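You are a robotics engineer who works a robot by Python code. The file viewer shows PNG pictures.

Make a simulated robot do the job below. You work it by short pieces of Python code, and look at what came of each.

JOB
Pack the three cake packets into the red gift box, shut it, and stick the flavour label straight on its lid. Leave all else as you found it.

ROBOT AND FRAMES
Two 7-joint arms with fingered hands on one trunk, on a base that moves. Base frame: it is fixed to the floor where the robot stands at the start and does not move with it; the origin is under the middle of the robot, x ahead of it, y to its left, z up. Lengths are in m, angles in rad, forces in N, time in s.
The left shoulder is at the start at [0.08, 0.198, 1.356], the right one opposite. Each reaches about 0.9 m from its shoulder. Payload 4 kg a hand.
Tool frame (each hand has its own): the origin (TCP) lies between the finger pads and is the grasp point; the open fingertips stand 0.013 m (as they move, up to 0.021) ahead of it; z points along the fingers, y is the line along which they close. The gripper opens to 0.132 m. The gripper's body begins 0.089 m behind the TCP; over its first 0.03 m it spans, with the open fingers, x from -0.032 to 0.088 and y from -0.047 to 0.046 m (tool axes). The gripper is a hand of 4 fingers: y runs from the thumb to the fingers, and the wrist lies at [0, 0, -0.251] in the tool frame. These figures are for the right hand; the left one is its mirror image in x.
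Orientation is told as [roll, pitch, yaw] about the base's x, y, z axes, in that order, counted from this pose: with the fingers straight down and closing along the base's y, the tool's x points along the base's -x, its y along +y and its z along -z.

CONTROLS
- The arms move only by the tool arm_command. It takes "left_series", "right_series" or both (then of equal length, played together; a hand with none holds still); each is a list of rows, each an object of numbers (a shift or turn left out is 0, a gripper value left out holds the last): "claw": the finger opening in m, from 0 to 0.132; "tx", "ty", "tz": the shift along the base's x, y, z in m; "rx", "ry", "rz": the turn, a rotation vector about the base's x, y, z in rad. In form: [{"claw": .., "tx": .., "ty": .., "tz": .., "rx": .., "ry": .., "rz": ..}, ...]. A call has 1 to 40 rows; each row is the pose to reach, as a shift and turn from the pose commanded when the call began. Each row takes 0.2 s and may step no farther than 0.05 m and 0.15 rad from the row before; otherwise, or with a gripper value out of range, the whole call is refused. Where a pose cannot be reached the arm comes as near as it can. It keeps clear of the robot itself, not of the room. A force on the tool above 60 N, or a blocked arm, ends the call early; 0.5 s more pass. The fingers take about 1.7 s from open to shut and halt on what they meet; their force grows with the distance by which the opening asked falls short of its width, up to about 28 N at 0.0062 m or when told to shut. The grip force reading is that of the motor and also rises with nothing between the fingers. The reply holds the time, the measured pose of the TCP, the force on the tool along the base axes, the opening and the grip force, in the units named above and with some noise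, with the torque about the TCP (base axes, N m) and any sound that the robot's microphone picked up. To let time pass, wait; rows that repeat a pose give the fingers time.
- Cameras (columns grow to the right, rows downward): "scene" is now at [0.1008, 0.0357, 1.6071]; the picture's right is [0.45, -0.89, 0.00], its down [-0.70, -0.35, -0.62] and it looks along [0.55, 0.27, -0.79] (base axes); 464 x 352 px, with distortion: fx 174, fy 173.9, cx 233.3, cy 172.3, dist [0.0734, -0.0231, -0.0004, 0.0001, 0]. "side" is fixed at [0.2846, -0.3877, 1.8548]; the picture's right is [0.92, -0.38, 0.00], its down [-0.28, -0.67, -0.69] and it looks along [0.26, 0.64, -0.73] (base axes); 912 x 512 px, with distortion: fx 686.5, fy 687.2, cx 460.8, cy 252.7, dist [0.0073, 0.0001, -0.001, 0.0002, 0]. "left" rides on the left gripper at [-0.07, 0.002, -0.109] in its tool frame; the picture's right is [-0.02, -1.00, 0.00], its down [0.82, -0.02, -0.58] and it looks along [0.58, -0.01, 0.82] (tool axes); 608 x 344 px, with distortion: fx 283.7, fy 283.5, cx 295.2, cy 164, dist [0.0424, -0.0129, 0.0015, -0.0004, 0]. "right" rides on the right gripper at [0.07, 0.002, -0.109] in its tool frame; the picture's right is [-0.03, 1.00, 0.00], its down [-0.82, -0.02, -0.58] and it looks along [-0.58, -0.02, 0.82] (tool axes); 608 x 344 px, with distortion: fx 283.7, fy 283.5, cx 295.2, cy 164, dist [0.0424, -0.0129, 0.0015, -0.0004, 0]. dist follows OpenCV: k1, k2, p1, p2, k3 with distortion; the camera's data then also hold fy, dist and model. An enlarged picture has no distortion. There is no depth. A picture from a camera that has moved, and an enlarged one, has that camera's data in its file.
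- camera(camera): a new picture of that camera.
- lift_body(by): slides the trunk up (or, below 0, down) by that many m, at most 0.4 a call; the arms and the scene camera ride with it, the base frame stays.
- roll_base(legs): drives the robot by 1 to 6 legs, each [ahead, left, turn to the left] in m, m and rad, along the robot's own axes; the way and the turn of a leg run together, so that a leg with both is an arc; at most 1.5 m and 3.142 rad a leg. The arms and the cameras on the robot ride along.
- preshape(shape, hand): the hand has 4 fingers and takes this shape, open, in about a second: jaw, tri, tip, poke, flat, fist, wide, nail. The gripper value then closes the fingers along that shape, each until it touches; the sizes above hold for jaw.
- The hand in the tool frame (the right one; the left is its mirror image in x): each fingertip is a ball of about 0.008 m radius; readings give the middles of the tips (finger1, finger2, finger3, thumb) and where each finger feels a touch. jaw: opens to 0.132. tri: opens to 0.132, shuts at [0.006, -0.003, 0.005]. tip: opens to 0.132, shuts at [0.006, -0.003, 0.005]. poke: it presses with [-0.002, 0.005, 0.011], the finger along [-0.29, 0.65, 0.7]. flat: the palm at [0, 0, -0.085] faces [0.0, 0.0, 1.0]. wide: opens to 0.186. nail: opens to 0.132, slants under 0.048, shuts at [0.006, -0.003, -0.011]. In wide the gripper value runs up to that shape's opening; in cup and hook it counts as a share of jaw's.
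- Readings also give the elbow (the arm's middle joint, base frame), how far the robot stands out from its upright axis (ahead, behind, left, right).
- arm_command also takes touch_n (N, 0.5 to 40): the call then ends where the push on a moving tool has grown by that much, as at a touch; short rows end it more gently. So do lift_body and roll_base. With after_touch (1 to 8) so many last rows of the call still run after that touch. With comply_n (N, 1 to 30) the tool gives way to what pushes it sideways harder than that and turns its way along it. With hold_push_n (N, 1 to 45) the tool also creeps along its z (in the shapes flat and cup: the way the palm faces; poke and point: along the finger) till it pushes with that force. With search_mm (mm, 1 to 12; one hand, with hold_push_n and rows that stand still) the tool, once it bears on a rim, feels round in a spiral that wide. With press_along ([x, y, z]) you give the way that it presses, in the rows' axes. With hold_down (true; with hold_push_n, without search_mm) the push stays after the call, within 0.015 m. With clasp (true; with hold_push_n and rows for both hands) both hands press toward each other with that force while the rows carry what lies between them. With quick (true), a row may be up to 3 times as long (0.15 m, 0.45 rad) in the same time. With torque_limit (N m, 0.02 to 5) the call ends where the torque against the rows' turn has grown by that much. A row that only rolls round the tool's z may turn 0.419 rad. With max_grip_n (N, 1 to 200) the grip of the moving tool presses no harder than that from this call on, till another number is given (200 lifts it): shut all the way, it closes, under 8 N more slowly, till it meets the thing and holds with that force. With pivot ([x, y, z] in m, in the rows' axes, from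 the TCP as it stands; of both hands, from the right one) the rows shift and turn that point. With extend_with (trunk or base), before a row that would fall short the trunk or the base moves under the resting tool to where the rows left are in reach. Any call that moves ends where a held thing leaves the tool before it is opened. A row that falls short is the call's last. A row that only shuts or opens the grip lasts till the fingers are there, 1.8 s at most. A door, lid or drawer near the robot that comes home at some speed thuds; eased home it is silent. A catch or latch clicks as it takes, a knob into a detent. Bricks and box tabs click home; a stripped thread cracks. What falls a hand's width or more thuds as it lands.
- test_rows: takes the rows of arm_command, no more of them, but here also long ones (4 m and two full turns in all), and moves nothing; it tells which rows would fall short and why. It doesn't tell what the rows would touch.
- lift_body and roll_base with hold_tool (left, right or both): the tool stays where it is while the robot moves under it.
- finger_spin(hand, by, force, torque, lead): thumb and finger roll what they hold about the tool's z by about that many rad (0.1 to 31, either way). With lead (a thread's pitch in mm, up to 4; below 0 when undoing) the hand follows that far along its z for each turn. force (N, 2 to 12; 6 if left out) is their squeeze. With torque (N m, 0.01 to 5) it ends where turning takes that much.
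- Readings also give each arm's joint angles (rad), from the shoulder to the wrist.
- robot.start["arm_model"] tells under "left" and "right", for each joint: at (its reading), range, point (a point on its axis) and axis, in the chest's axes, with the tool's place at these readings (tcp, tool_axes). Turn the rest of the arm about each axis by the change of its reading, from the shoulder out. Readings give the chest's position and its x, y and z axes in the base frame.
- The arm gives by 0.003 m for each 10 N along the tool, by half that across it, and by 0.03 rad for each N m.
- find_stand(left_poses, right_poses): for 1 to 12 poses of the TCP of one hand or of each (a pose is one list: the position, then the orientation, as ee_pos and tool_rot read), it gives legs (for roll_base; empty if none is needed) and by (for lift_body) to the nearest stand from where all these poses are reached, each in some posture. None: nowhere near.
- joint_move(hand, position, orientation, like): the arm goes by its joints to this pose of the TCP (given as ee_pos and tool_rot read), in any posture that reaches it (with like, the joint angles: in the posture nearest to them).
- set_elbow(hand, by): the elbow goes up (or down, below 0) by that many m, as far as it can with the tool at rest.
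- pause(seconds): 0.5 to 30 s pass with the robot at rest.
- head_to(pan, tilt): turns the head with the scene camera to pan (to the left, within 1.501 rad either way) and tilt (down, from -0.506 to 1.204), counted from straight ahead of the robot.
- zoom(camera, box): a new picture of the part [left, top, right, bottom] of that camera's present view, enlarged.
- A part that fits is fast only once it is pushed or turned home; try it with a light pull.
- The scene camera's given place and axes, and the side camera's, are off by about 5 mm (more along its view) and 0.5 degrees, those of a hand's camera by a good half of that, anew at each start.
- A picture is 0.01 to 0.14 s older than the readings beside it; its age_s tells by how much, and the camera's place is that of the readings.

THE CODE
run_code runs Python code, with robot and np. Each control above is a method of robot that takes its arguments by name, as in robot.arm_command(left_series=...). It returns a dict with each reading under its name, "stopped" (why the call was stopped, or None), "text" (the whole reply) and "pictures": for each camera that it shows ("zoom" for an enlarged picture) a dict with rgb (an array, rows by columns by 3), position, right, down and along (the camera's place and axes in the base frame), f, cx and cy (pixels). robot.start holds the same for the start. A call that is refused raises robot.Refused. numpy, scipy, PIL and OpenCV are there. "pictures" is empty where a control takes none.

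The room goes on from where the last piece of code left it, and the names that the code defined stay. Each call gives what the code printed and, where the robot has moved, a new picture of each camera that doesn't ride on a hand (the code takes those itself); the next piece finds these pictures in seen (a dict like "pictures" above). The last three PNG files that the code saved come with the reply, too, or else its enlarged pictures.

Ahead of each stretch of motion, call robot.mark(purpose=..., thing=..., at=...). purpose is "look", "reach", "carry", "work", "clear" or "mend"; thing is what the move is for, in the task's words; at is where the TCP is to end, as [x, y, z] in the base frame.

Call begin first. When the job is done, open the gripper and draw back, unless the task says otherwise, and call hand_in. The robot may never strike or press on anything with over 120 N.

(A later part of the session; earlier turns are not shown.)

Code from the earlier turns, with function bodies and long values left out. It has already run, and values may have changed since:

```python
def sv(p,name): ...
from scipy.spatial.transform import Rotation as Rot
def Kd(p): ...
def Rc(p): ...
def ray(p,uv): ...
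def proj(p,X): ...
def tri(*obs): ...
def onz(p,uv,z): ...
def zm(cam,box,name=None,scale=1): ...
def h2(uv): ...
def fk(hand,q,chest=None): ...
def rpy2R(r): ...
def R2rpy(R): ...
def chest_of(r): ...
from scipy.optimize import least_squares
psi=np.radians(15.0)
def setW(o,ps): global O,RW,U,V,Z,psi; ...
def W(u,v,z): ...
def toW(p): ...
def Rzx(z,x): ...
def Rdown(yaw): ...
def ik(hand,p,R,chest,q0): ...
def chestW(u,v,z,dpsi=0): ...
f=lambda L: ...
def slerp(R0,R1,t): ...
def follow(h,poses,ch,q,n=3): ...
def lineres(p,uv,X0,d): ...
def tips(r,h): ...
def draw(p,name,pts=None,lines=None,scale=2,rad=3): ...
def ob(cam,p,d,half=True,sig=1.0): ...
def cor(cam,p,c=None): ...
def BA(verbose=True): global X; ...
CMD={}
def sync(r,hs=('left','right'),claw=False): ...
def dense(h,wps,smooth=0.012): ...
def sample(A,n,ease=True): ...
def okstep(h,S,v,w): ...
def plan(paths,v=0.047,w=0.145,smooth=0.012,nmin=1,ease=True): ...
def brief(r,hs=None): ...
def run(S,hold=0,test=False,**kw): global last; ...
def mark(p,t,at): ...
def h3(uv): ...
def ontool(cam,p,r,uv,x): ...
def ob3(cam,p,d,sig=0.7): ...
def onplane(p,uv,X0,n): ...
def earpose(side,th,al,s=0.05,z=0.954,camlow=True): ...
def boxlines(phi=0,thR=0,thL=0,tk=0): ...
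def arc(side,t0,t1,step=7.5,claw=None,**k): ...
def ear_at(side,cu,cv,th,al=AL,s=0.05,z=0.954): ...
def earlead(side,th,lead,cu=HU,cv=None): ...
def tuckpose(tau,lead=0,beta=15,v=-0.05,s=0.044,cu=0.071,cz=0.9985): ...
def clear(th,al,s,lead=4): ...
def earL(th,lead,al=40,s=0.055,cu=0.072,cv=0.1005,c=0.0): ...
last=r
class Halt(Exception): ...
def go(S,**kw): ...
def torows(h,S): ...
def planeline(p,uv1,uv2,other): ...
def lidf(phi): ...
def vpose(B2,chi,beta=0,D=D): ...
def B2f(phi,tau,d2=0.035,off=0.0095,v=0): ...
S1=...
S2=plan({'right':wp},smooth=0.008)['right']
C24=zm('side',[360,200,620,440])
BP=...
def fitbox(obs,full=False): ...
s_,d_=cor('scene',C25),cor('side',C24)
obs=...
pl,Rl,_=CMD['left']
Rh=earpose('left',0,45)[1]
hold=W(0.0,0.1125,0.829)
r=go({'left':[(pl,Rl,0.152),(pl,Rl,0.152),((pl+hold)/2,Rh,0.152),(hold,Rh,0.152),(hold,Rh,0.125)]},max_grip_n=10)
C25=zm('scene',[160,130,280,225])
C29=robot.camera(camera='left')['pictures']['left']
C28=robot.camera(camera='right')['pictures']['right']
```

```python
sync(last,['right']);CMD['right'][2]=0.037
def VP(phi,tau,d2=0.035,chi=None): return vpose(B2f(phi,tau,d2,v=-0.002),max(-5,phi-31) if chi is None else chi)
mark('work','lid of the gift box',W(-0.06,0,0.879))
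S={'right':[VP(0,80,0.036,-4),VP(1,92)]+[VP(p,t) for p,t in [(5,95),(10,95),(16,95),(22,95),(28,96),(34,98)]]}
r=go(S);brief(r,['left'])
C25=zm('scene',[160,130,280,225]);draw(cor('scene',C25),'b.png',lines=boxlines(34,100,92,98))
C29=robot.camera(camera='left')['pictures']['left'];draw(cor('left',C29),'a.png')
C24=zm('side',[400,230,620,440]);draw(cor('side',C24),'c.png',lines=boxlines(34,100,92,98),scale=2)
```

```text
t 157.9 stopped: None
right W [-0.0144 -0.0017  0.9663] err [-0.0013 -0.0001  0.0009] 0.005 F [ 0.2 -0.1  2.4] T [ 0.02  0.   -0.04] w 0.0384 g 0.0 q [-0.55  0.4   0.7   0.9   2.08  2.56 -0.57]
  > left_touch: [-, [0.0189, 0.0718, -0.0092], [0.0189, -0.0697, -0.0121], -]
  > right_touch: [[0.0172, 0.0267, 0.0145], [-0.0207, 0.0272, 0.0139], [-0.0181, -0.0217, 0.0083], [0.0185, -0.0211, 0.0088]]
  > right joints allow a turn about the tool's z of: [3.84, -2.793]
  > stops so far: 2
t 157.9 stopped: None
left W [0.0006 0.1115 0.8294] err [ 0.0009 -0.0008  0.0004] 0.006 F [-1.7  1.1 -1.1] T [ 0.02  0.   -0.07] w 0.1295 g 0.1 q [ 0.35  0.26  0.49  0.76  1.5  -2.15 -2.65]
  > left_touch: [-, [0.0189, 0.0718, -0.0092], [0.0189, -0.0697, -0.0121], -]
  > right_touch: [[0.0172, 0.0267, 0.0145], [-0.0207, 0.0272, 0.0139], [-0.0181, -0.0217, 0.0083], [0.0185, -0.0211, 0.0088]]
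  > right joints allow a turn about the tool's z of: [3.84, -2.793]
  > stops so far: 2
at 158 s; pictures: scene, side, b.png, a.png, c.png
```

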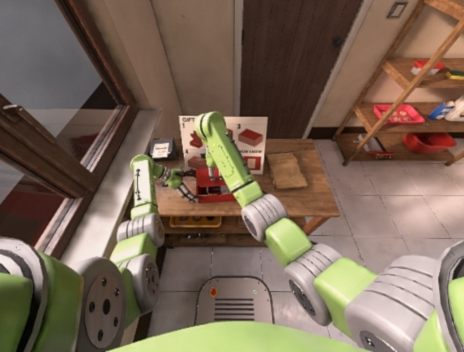

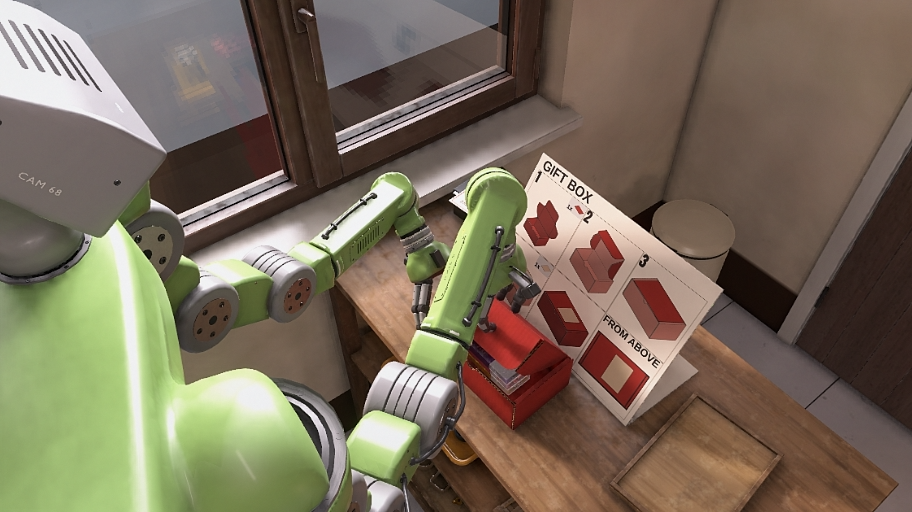

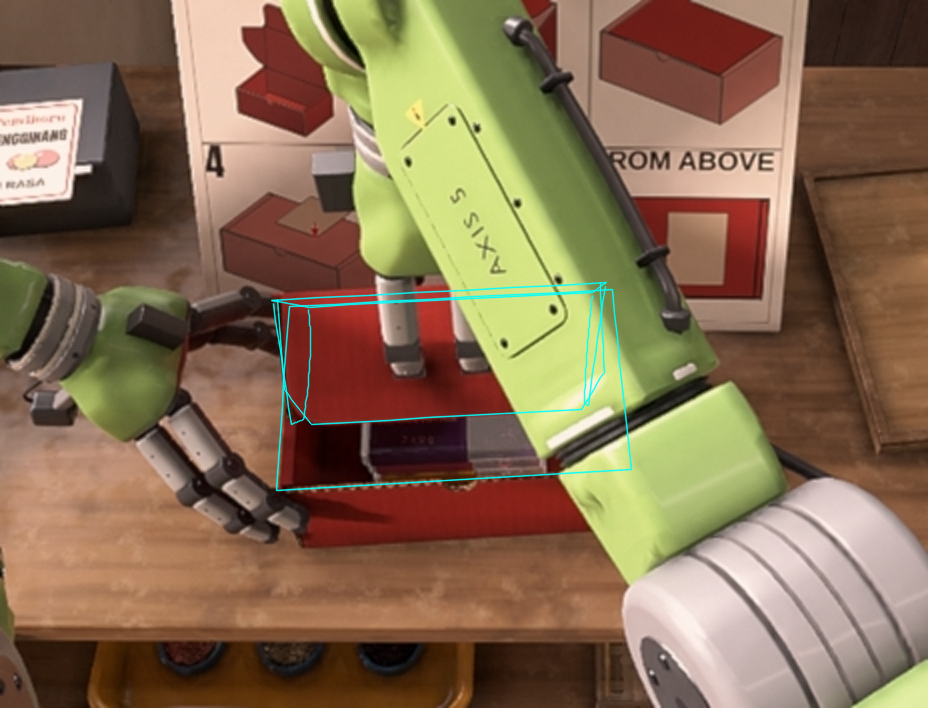

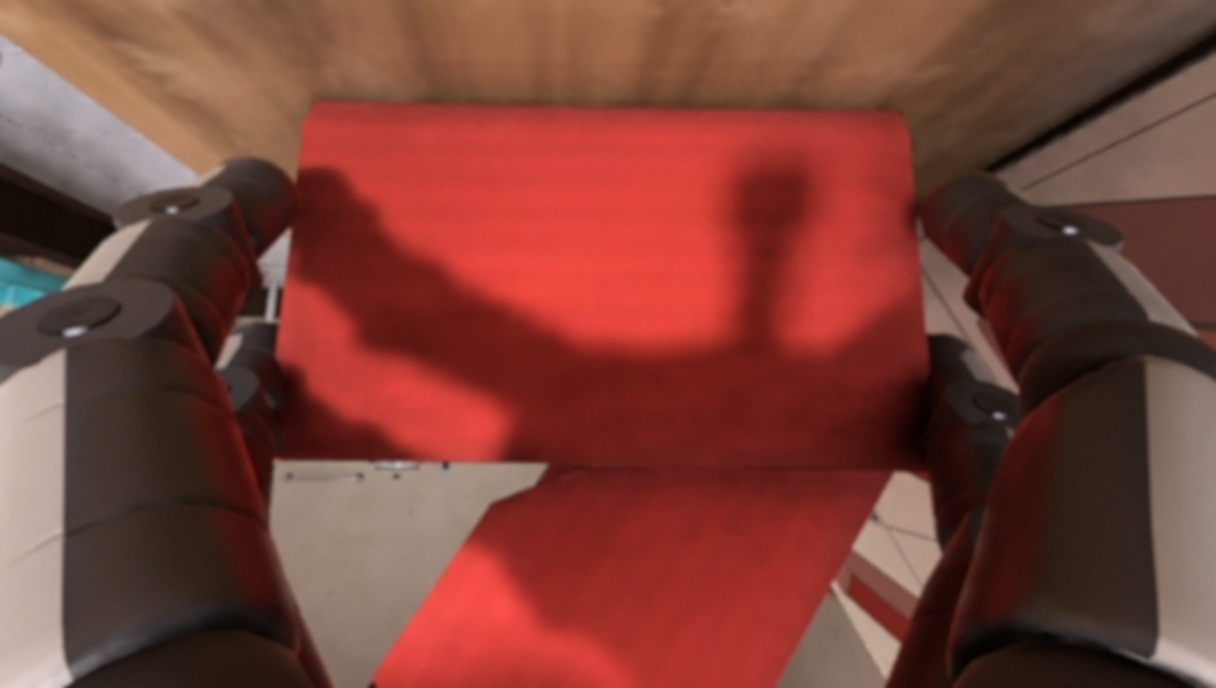

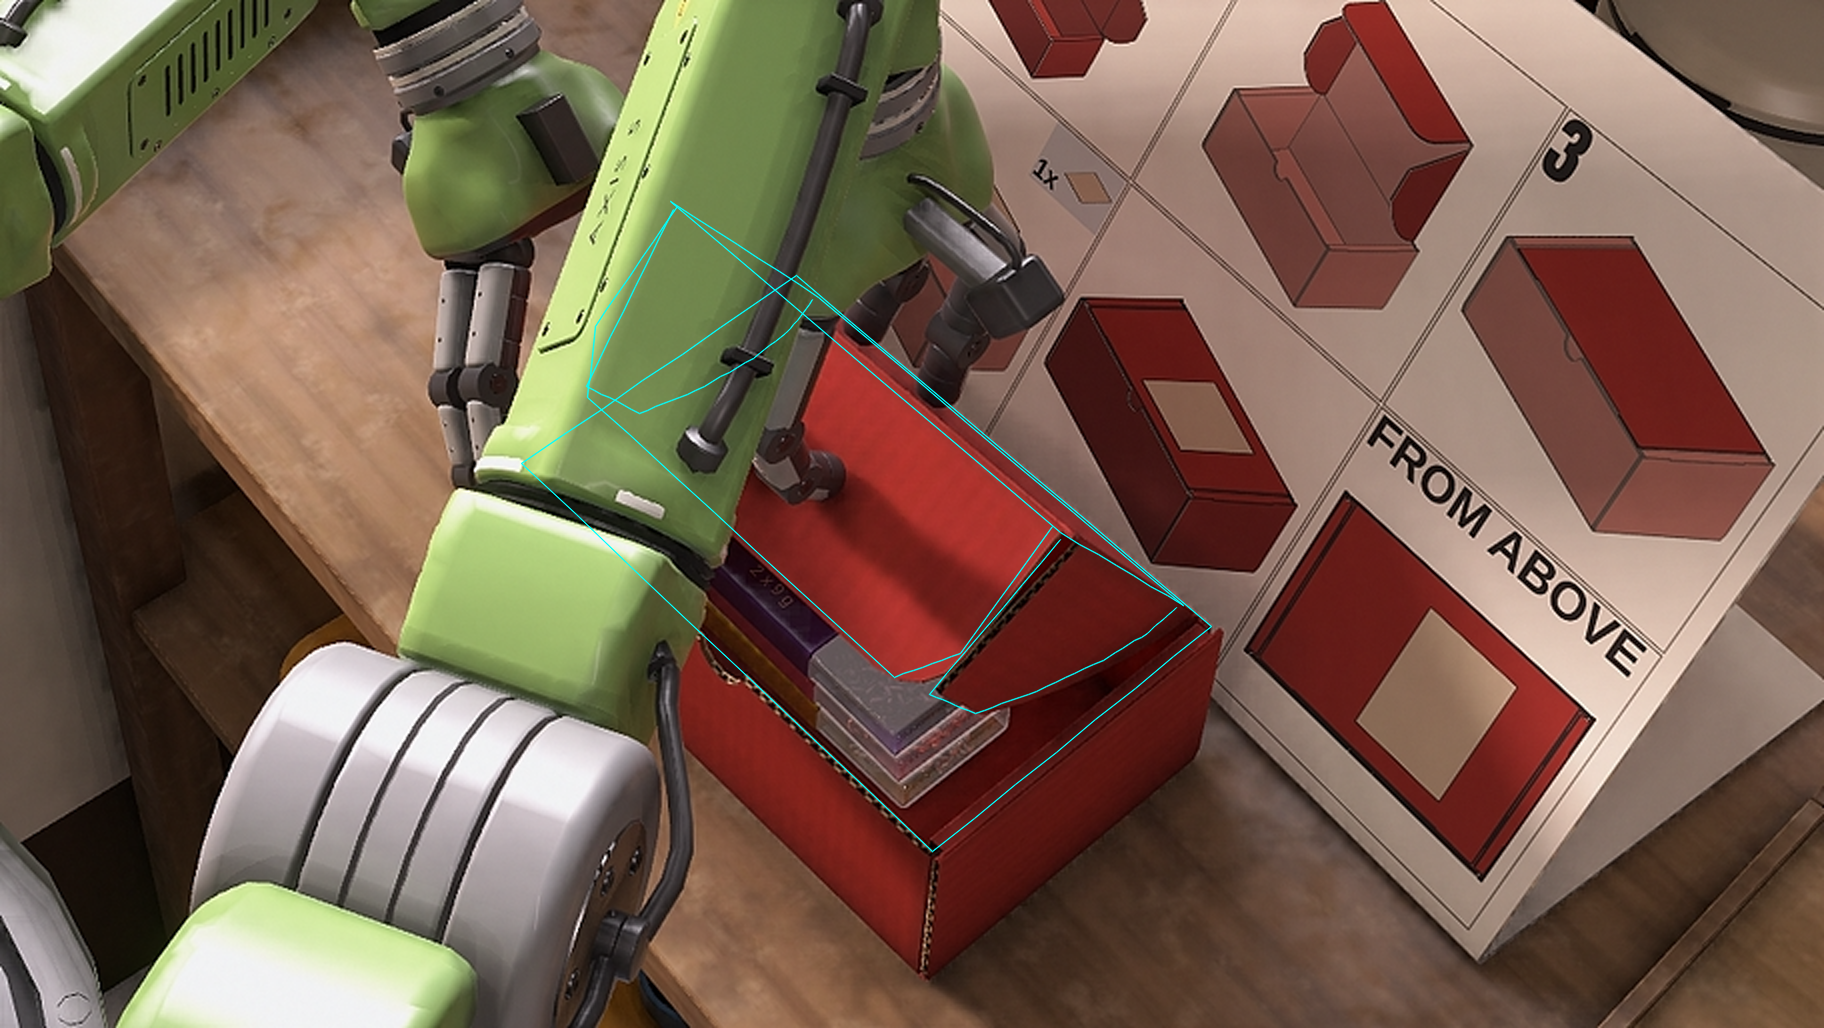

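```python
pl,Rl,_=CMD['left']
SR_=[VP(p,t) for p,t in [(38,101),(43,105),(48,109),(52,112),(54,113)]]
r=go({'right':SR_,'left':[(pl,Rl,0.10)]*len(SR_)})
C24=zm('side',[440,310,580,440]);draw(cor('side',C24),'c.png',scale=2)
C28=robot.camera(camera='right')['pictures']['right'];draw(cor('right',C28),'a.png',lines=boxlines(54,100,92,113)[3:])
C25=zm('scene',[180,165,260,215]);draw(cor('scene',C25),'b.png')
```

```text
t 159.5 stopped: None
right W [-0.0379 -0.0033  0.9272] err [-0.002  -0.002   0.0014] 0.01 F [-2.8 -1.6  3.2] T [-0.02  0.08  0.05] w 0.037 g 0.1 q [-0.66  0.07  0.61  1.38  2.17  2.14 -0.22]
left W [0.0014 0.1118 0.8303] err [ 0.0016 -0.0002  0.0013] 0.005 F [1.6 1.4 0.5] T [-0.01  0.07  0.02] w 0.1135 g 10.4 q [ 0.35  0.26  0.49  0.76  1.5  -2.15 -2.65]
  > left_touch: [-, [0.0184, 0.0739, -0.0078], [0.019, -0.0665, -0.0089], -]
  > right_touch: [[0.0187, 0.022, 0.0101], [-0.0206, 0.0232, 0.0106], [-0.0177, -0.0193, 0.009], [0.0179, -0.0203, 0.0083]]
  > left joints allow a turn about the tool's z of: [0.349, -5.934]
  > right joints allow a turn about the tool's z of: [3.316, -2.967]
  > stops so far: 2
at 162 s; pictures: scene, side, c.png, a.png, b.png
```

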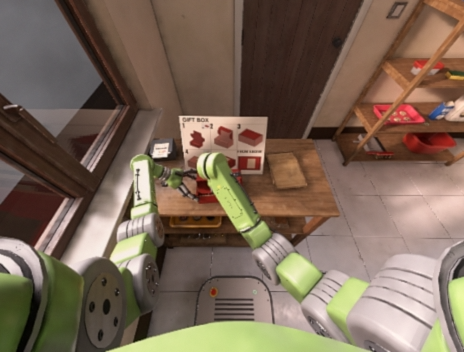

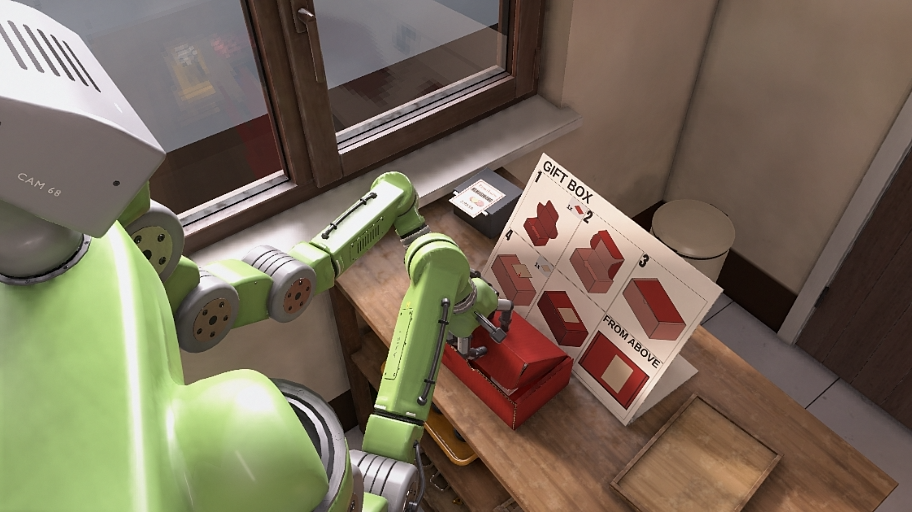

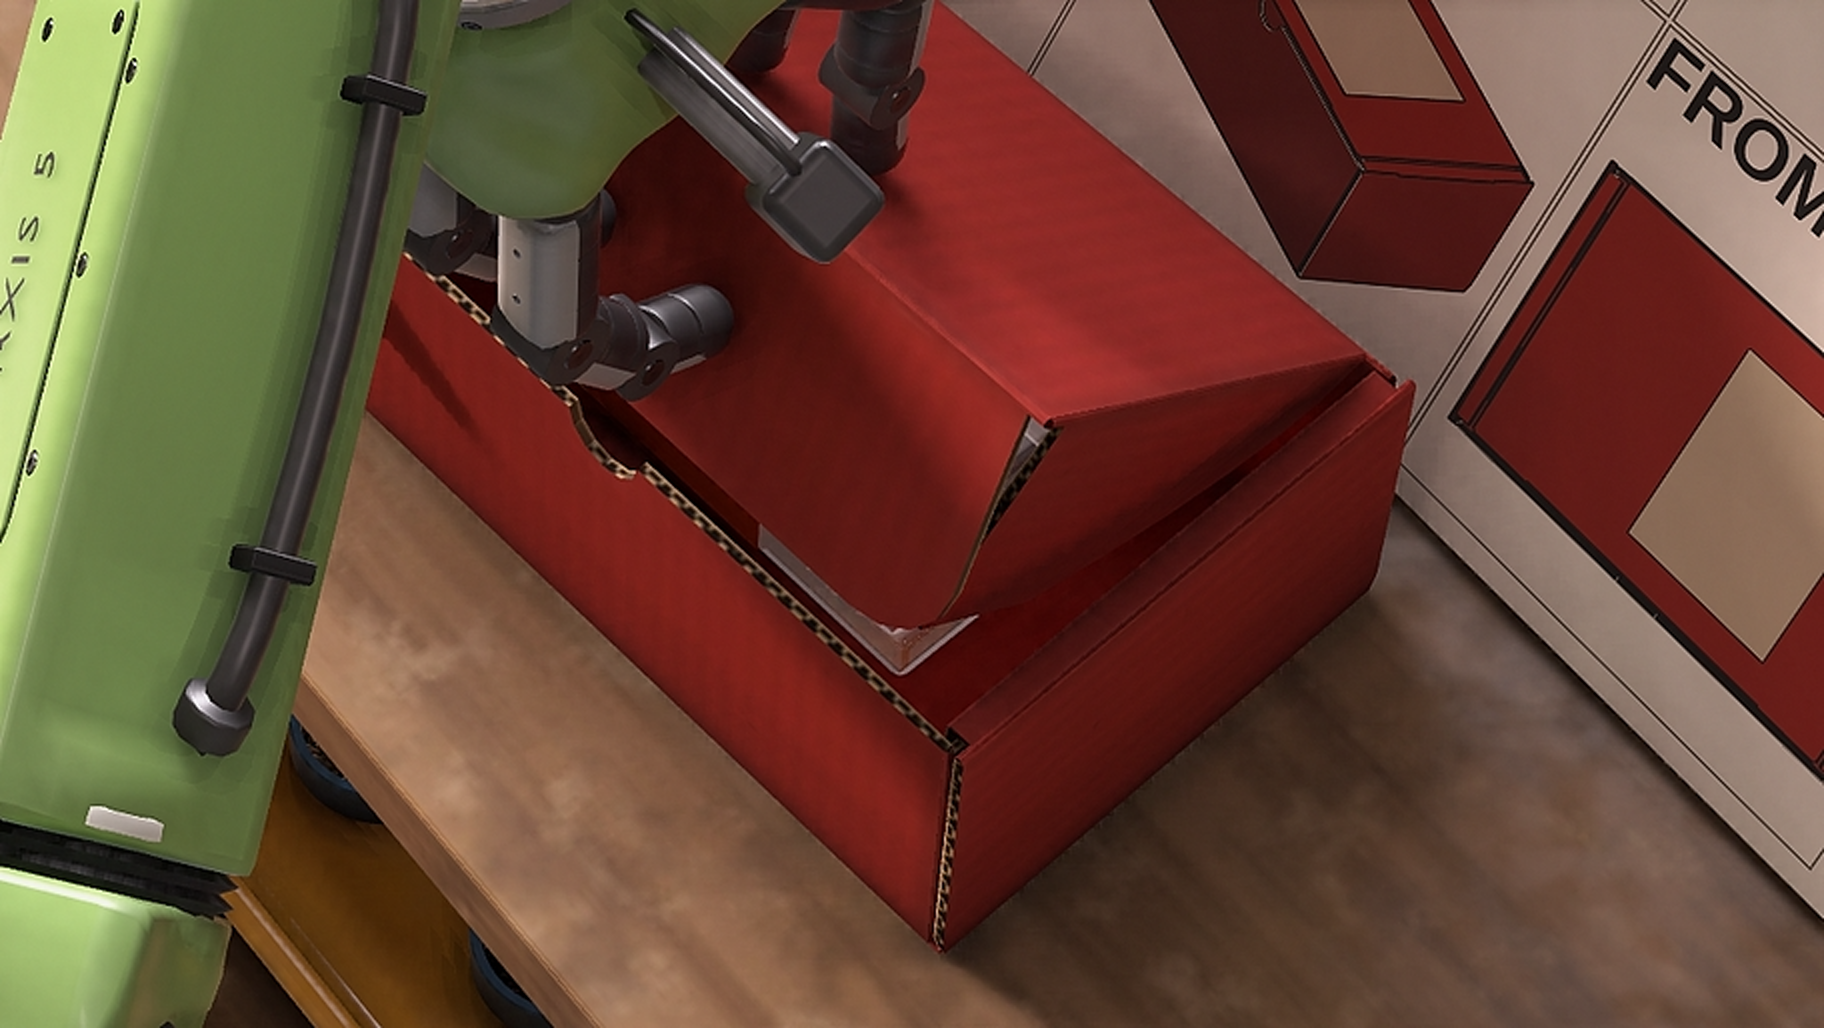

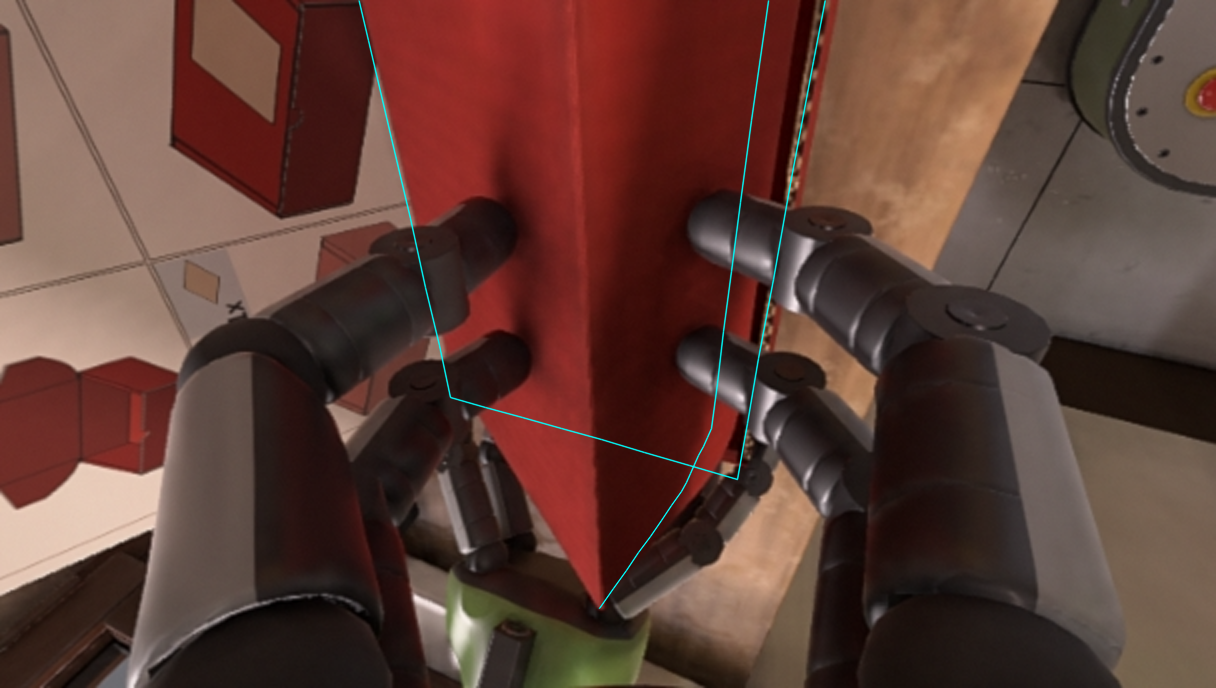

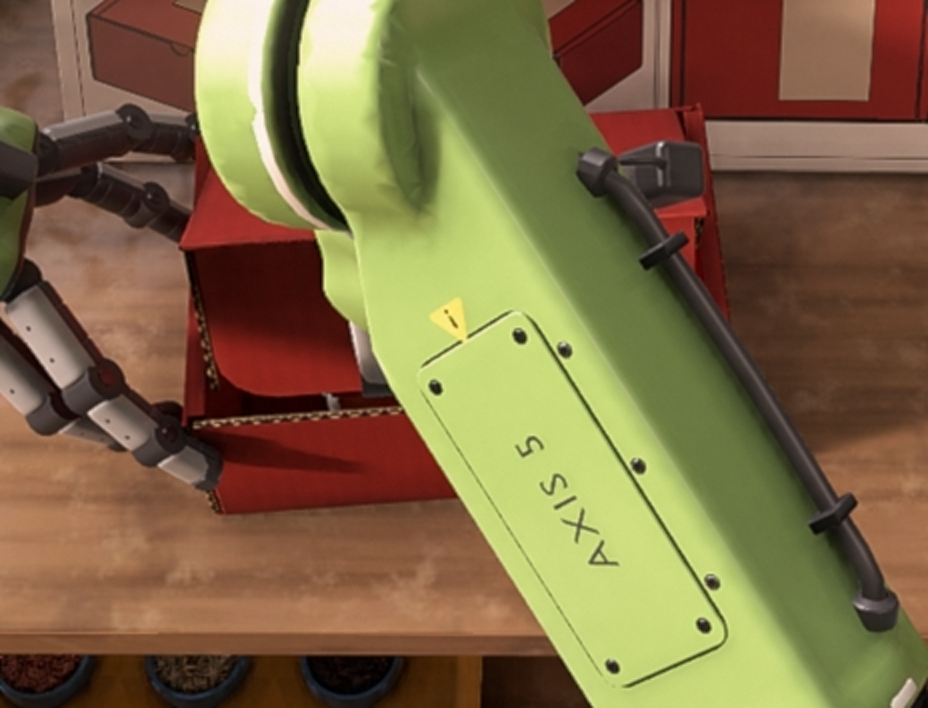

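```python
import inspect
ps=robot.camera(camera='side')['pictures']['side']
c=proj(cor('side',ps),[W(-0.03,0,0.88)])[0];print(c)
z1=zm('side',[int(c[0]-110),int(c[1]-75),int(c[0]+110),int(c[1]+75)],'a.png')
pr=robot.camera(camera='right')['pictures']['right']
draw(cor('right',pr),'b.png',lines=boxlines(54,90,90,113))
ph=robot.camera(camera='scene')['pictures']['scene']
c=proj(cor('scene',ph),[W(-0.03,0,0.88)])[0];print(c)
z2=zm('scene',[int(c[0]-45),int(c[1]-34),int(c[0]+45),int(c[1]+34)],'c.png',2)
```

```text
[486.9261 344.8964]
[218.5809 184.9915]
at 166 s; pictures: a.png, b.png, c.png
```

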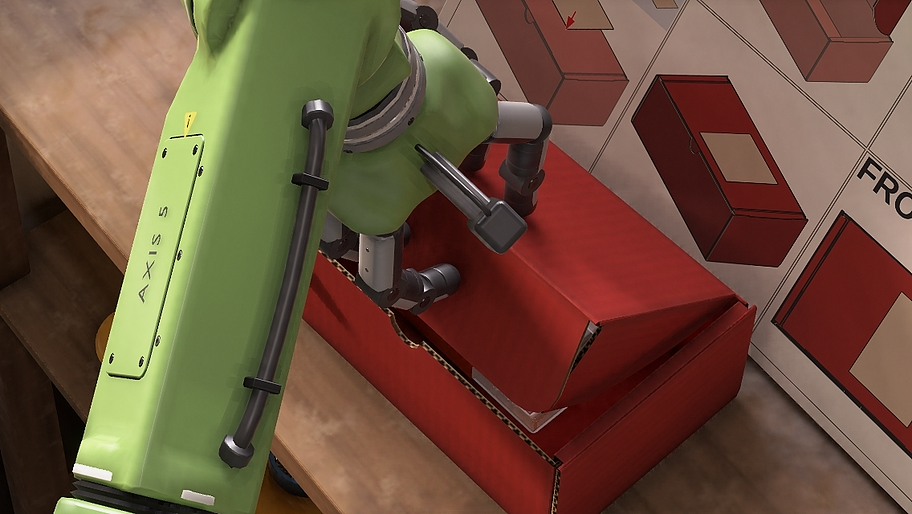

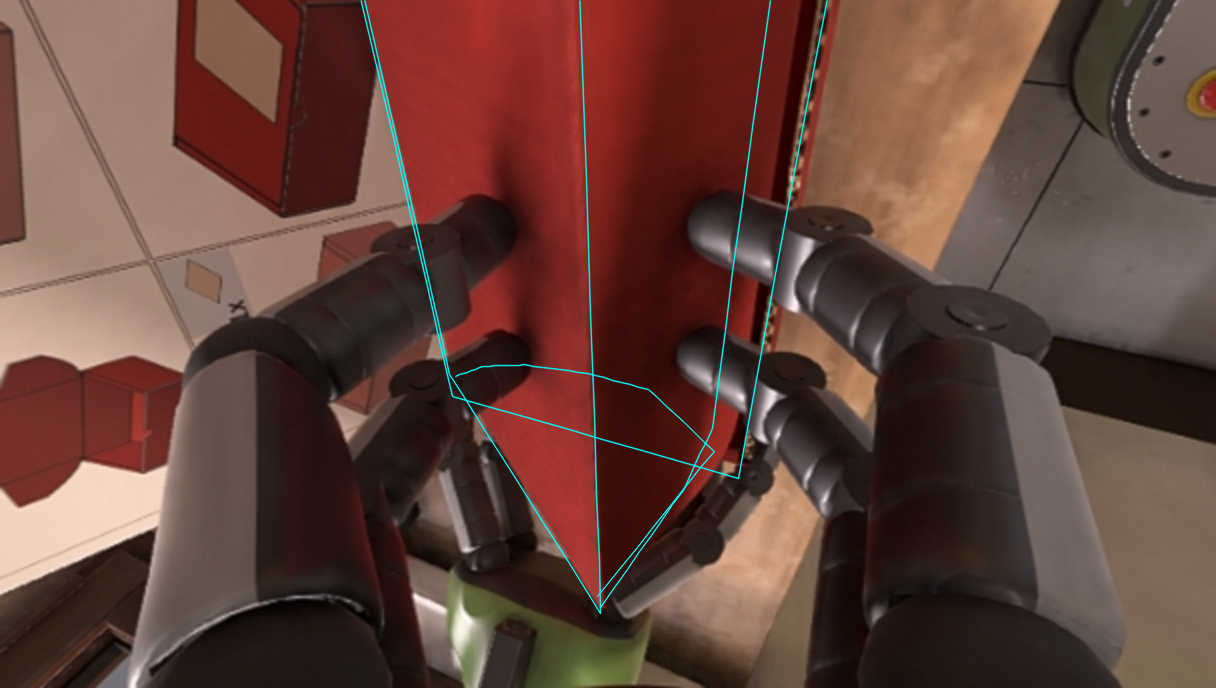

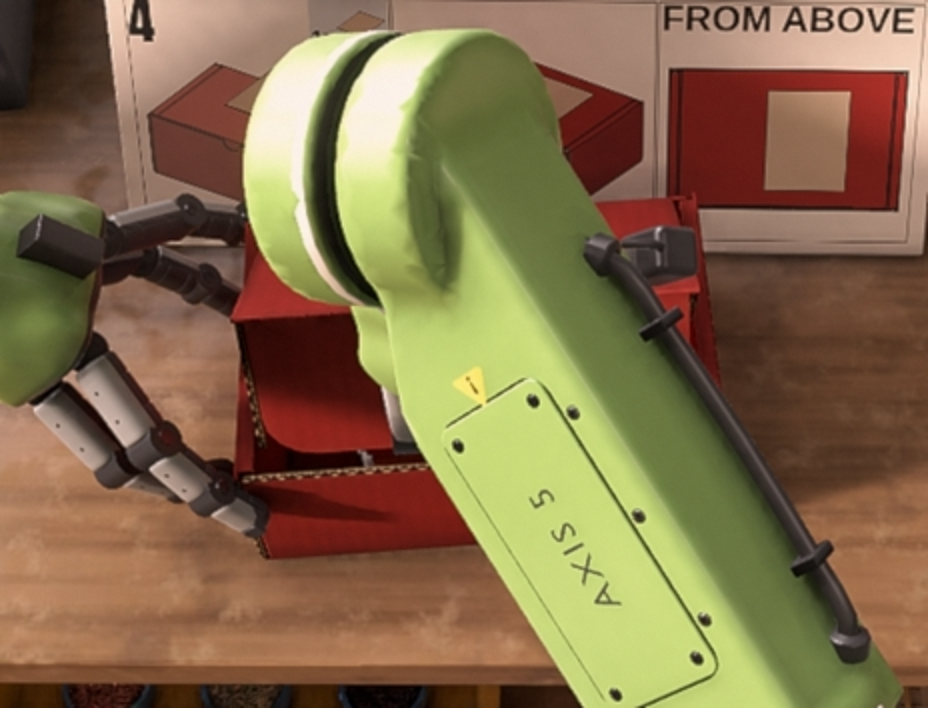

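```python
mark('work','lid of the gift box',VP(65,110)[0])
S=plan({'right':[VP(57,113),VP(60,113),VP(63,112),VP(65,110)]},v=0.008,smooth=0.003)
r=run(S,touch_n=7)
print(tips(r,'right'))
z1=zm('side',[377,270,597,420],'a.png')
pr=robot.camera(camera='right')['pictures']['right']
draw(cor('right',pr),'b.png',lines=boxlines(65,90,90,110))
z2=zm('scene',[173,151,263,219],'c.png',2)
```

```text
t 167.4 stopped: None
right W [-0.0486 -0.0019  0.9072] err [-0.0014 -0.0003  0.0017] 0.005 F [-1.  -0.4  1.8] T [-0.01  0.    0.05] w 0.0378 g 0.1 q [-0.74 -0.06  0.52  1.55  2.2   1.84  0.02]
  > left_touch: [-, [0.0192, 0.0737, -0.0076], [0.0187, -0.0672, -0.0089], -]
  > right_touch: [-, [-0.02, 0.0231, 0.0113], [-0.0179, -0.0209, 0.0086], [0.0179, -0.0215, 0.0091]]
  > right joints allow a turn about the tool's z of: [2.967, -3.142]
  > stops so far: 2
[[0.563  0.2128 0.8878]
 [0.552  0.2471 0.8894]
 [0.5932 0.2615 0.9182]
 [0.6056 0.2267 0.918 ]]
at 169 s; pictures: scene, side, a.png, b.png, c.png
```

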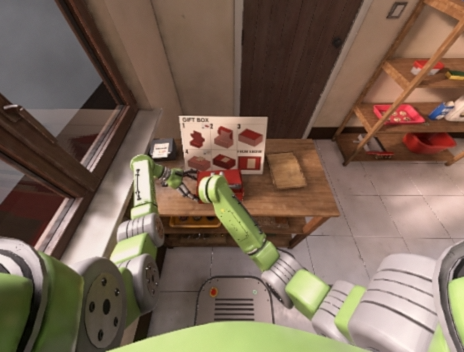

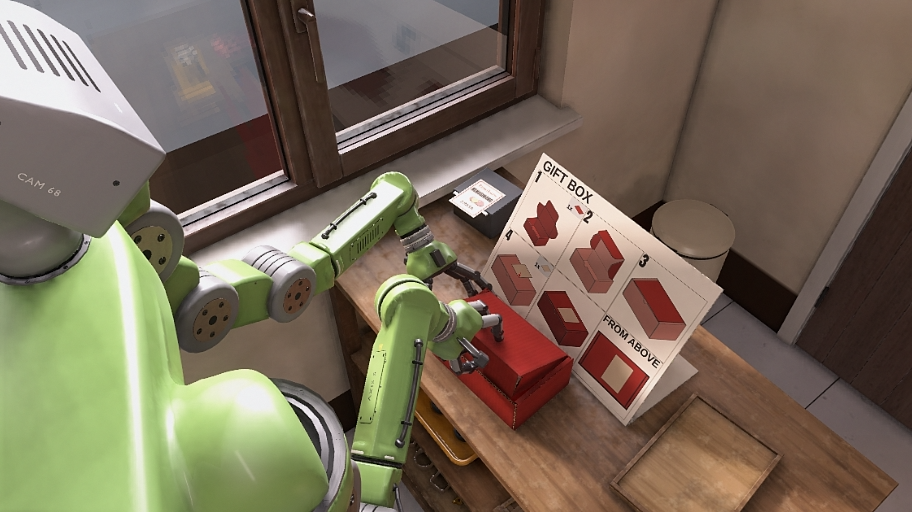

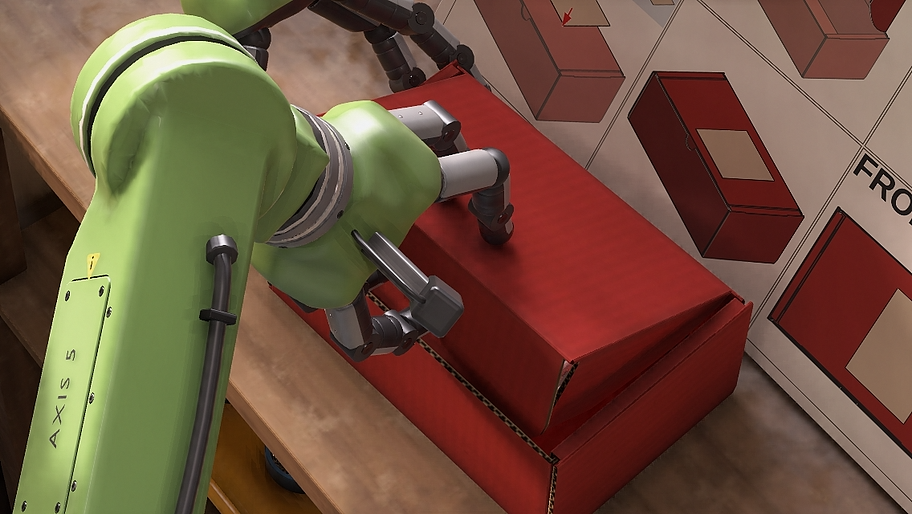

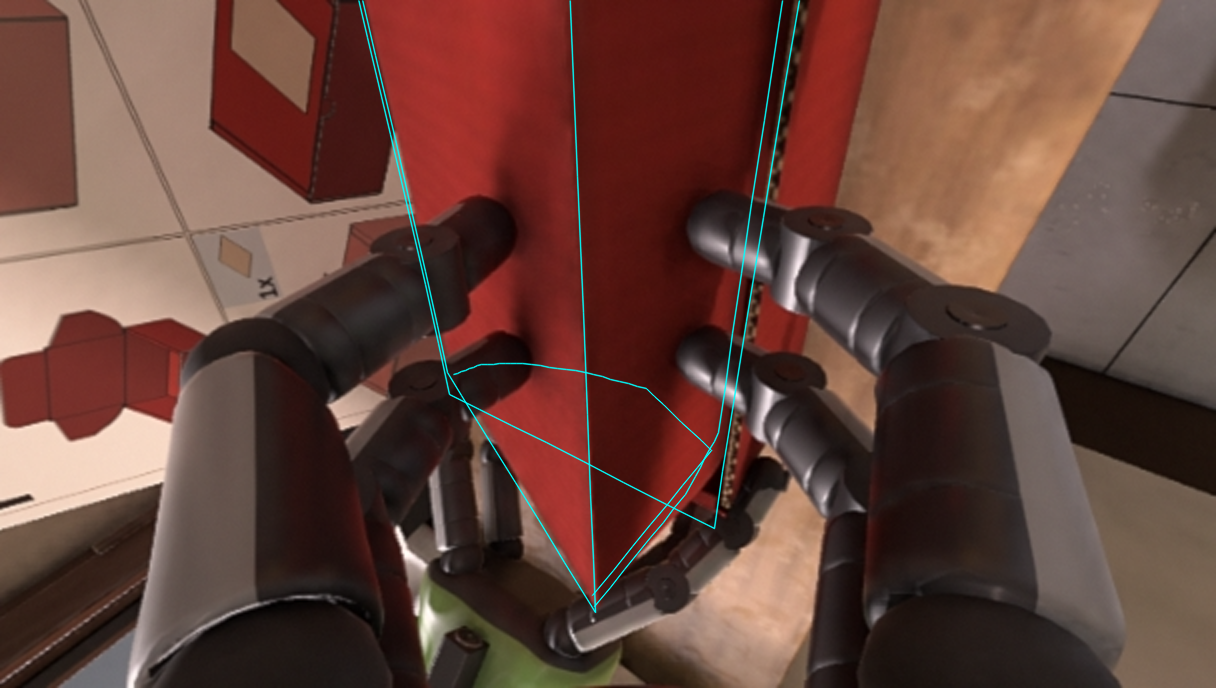

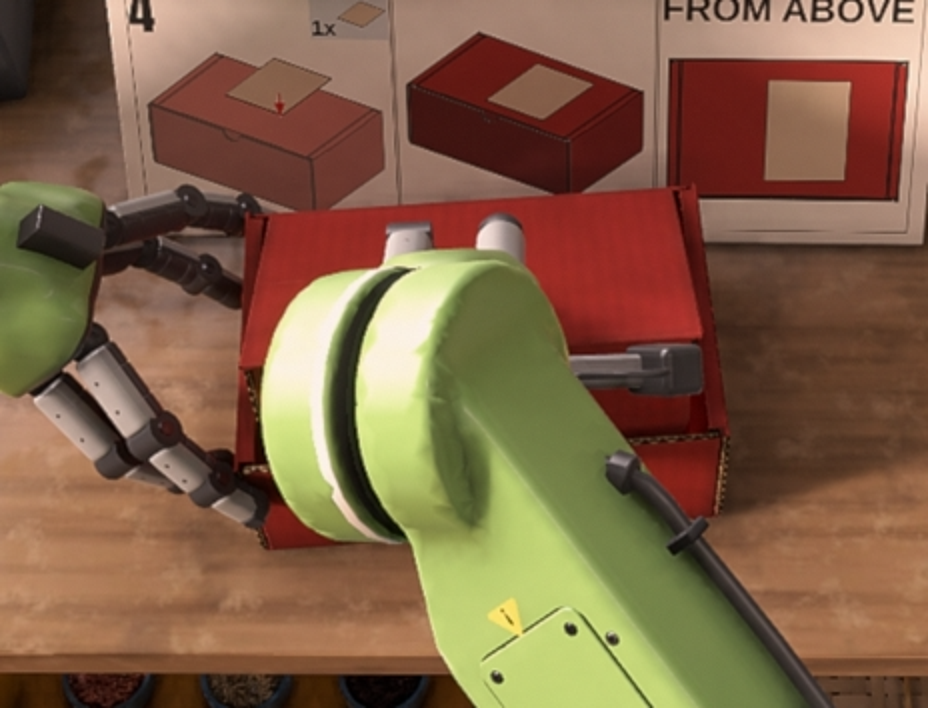

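```python
def B1f(phi,d1=0.026,off=0.0095,v=-0.002):
    C,a,n=lidf(phi);return C-d1*a-off*n+v*V
def LP(phi,chi,d1=0.026,off=0.0095):
    c=np.radians(chi);yf=-np.cos(c)*U-np.sin(c)*Z
    return vpose(B1f(phi,d1,off)+yf*0.053,chi)
T=tips(r,'right');b1=(T[2]+T[3])/2
C,a,n=lidf(65);print('now d1',(C-b1)@a,'off',(C-b1)@n,toW(b1))
wp=[LP(69,24),LP(74,14),LP(80,7),LP(86,3),LP(90,2)]
for p,R,c in wp: print(toW(p),toW(p+R@np.array([0,0.0265,0.005])),toW(p+R@np.array([0,-0.0265,0.005])))
S=plan({'right':wp},v=0.01,w=0.08,smooth=0.003)
run(S,test=True)
```

```text
now d1 0.028363964615800125 off 0.010494329692405763 [-0.0237 -0.0018  0.9181]
[-0.0561 -0.002   0.9052] [-0.0783 -0.002   0.8899] [-0.0299 -0.002   0.9114]
[-0.0606 -0.002   0.9011] [-0.0851 -0.002   0.8899] [-0.0337 -0.002   0.9027]
[-0.0641 -0.002   0.8935] [-0.0898 -0.002   0.8853] [-0.0372 -0.002   0.8918]
[-0.0663 -0.002   0.8842] [-0.0925 -0.002   0.8778] [-0.0396 -0.002   0.8806]
[-0.0672 -0.002   0.8771] [-0.0935 -0.002   0.8712] [-0.0405 -0.002   0.873 ]
9 rows; every row is in reach
right fingertips at the last pose, as now bent (base frame): [[0.538, 0.204, 0.871], [0.527, 0.239, 0.871], [0.577, 0.255, 0.873], [0.589, 0.22, 0.873]]
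at 171 s; pictures: scene, side
```

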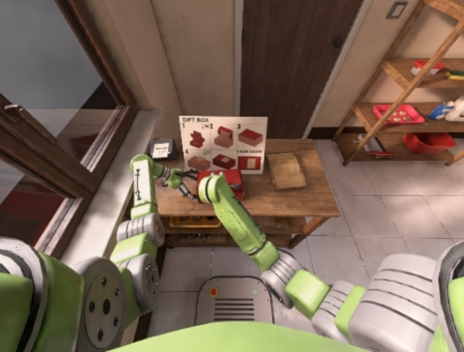

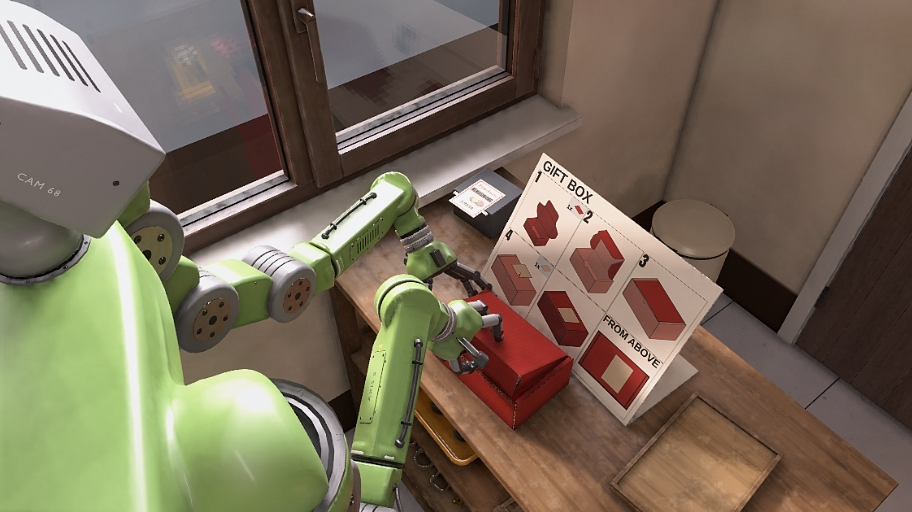

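```python
mark('work','lid of the gift box',LP(90,2)[0])
r=run(S,touch_n=12)
print([toW(t) for t in tips(r,'right')])
z1=zm('side',[377,270,597,420],'a.png')
pr=robot.camera(camera='right')['pictures']['right']
draw(cor('right',pr),'b.png',lines=boxlines(90,90,90,90)[::3])
z2=zm('scene',[173,151,263,219],'c.png',2)
```

```text
t 174.4 stopped: None
right W [-0.0679 -0.0017  0.8768] err [-0.0008  0.0001 -0.0003] 0.002 F [-0.9 -0.9  1.4] T [ 0.   -0.03  0.03] w 0.0379 g 0.0 q [-0.59  0.22  0.58  1.11  2.22  2.38 -0.38]
  > left_touch: [-, [0.0188, 0.075, -0.0074], [0.0189, -0.067, -0.0083], -]
  > right_touch: [-, -, [-0.019, -0.0243, 0.0139], -]
  > right joints allow a turn about the tool's z of: [3.491, -2.793]
  > stops so far: 2
[array([-0.0948, -0.0198,  0.8706]), array([-0.0935,  0.0162,  0.8719]), array([-0.0427,  0.0161,  0.8728]), array([-0.0421, -0.0205,  0.8729])]
at 176 s; pictures: scene, side, a.png, b.png, c.png
```

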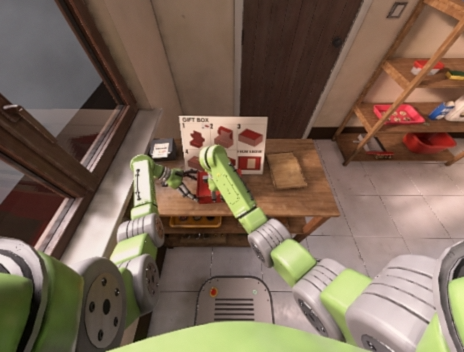

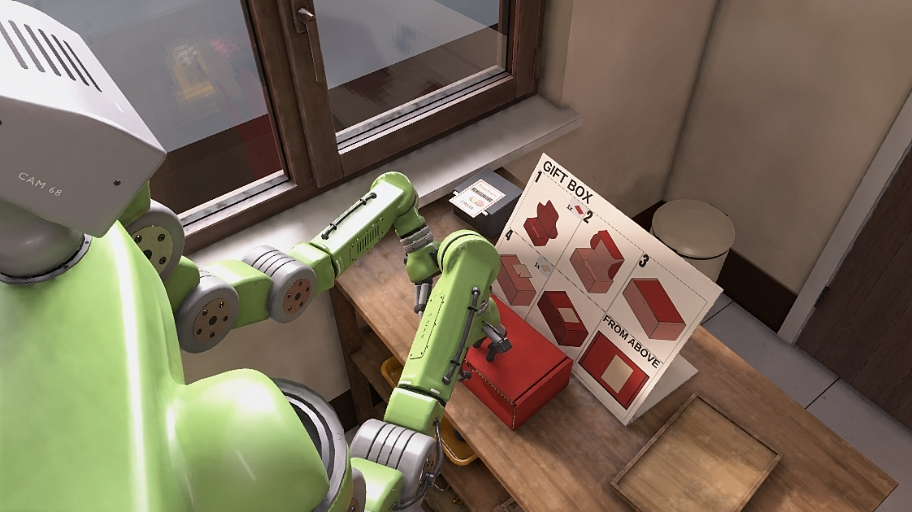

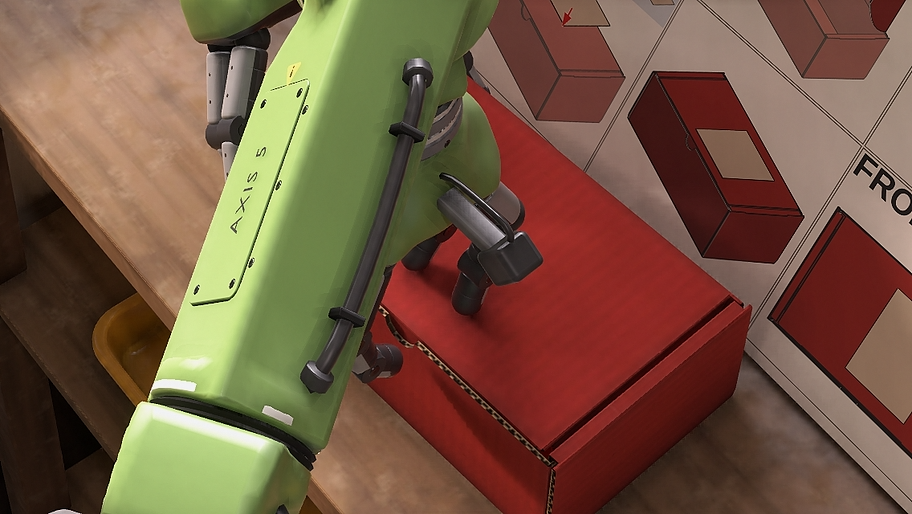

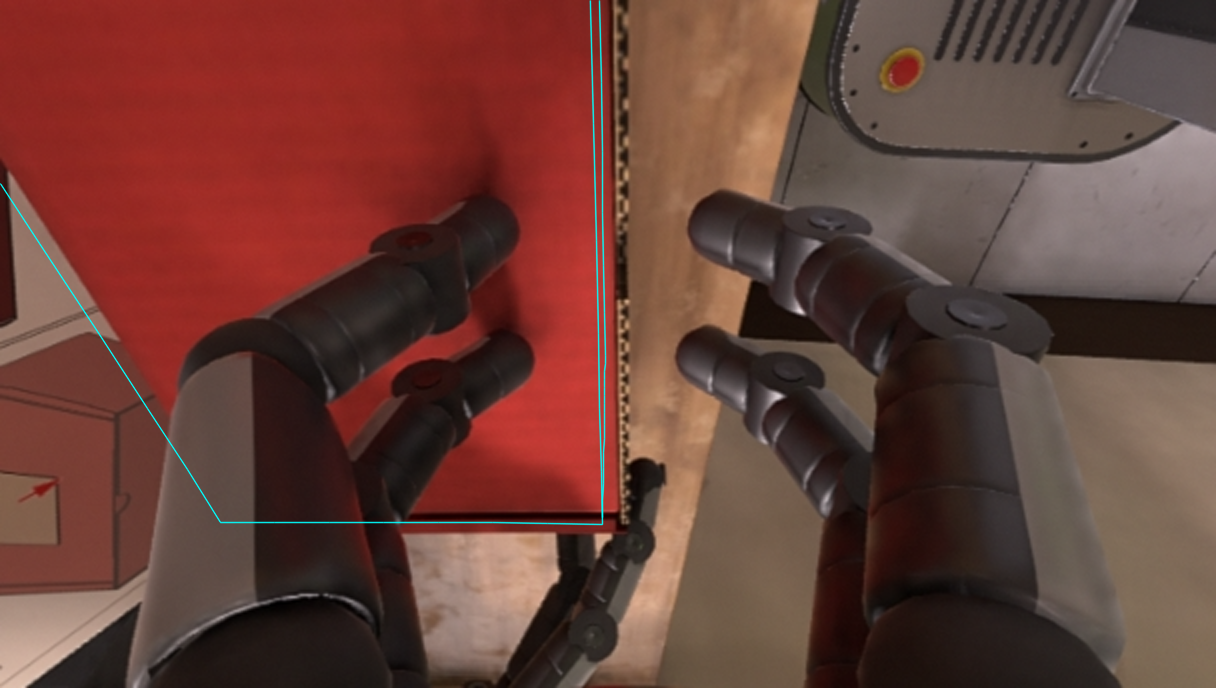

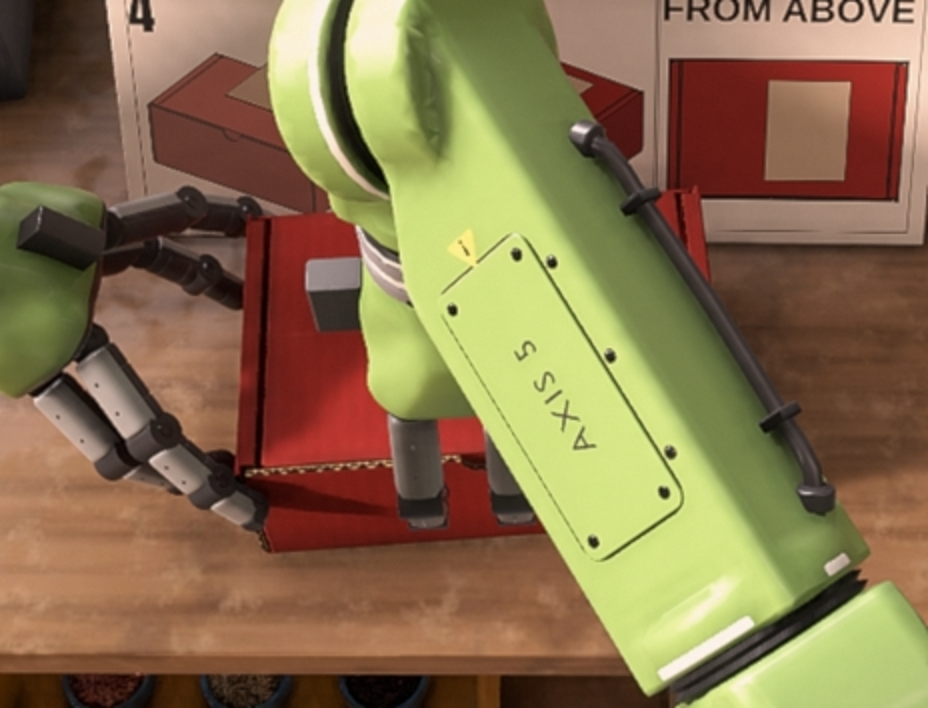

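```python
p,R,c=CMD['right']
mark('work','lid of the gift box',p-0.004*Z)
S={'right':[(p-Z*0.001*k,R,c) for k in range(1,8)]}
r=run(S,touch_n=6)
print([toW(t) for t in tips(r,'right')])
z1=zm('side',[450,310,590,440],'a.png')
```

```text
t 177.8 stopped: None
right W [-0.0667 -0.0013  0.8738] err [0.0002 0.0008 0.0037] 0.003 F [0.9 0.1 4.8] T [ 0.12 -0.15 -0.03] w 0.0381 g 0.0 q [-0.59  0.22  0.56  1.12  2.24  2.35 -0.36]
  > left_touch: [-, [0.0189, 0.075, -0.0072], [0.0185, -0.0665, -0.0087], -]
  > right_touch: [-, -, [-0.0176, -0.0261, 0.014], -]
  > right joints allow a turn about the tool's z of: [3.491, -2.793]
  > stops so far: 2
[array([-0.0936, -0.0194,  0.8675]), array([-0.0923,  0.0166,  0.8688]), array([-0.0403,  0.0167,  0.8697]), array([-0.0409, -0.0202,  0.87  ])]
at 178 s; pictures: scene, side, a.png
```

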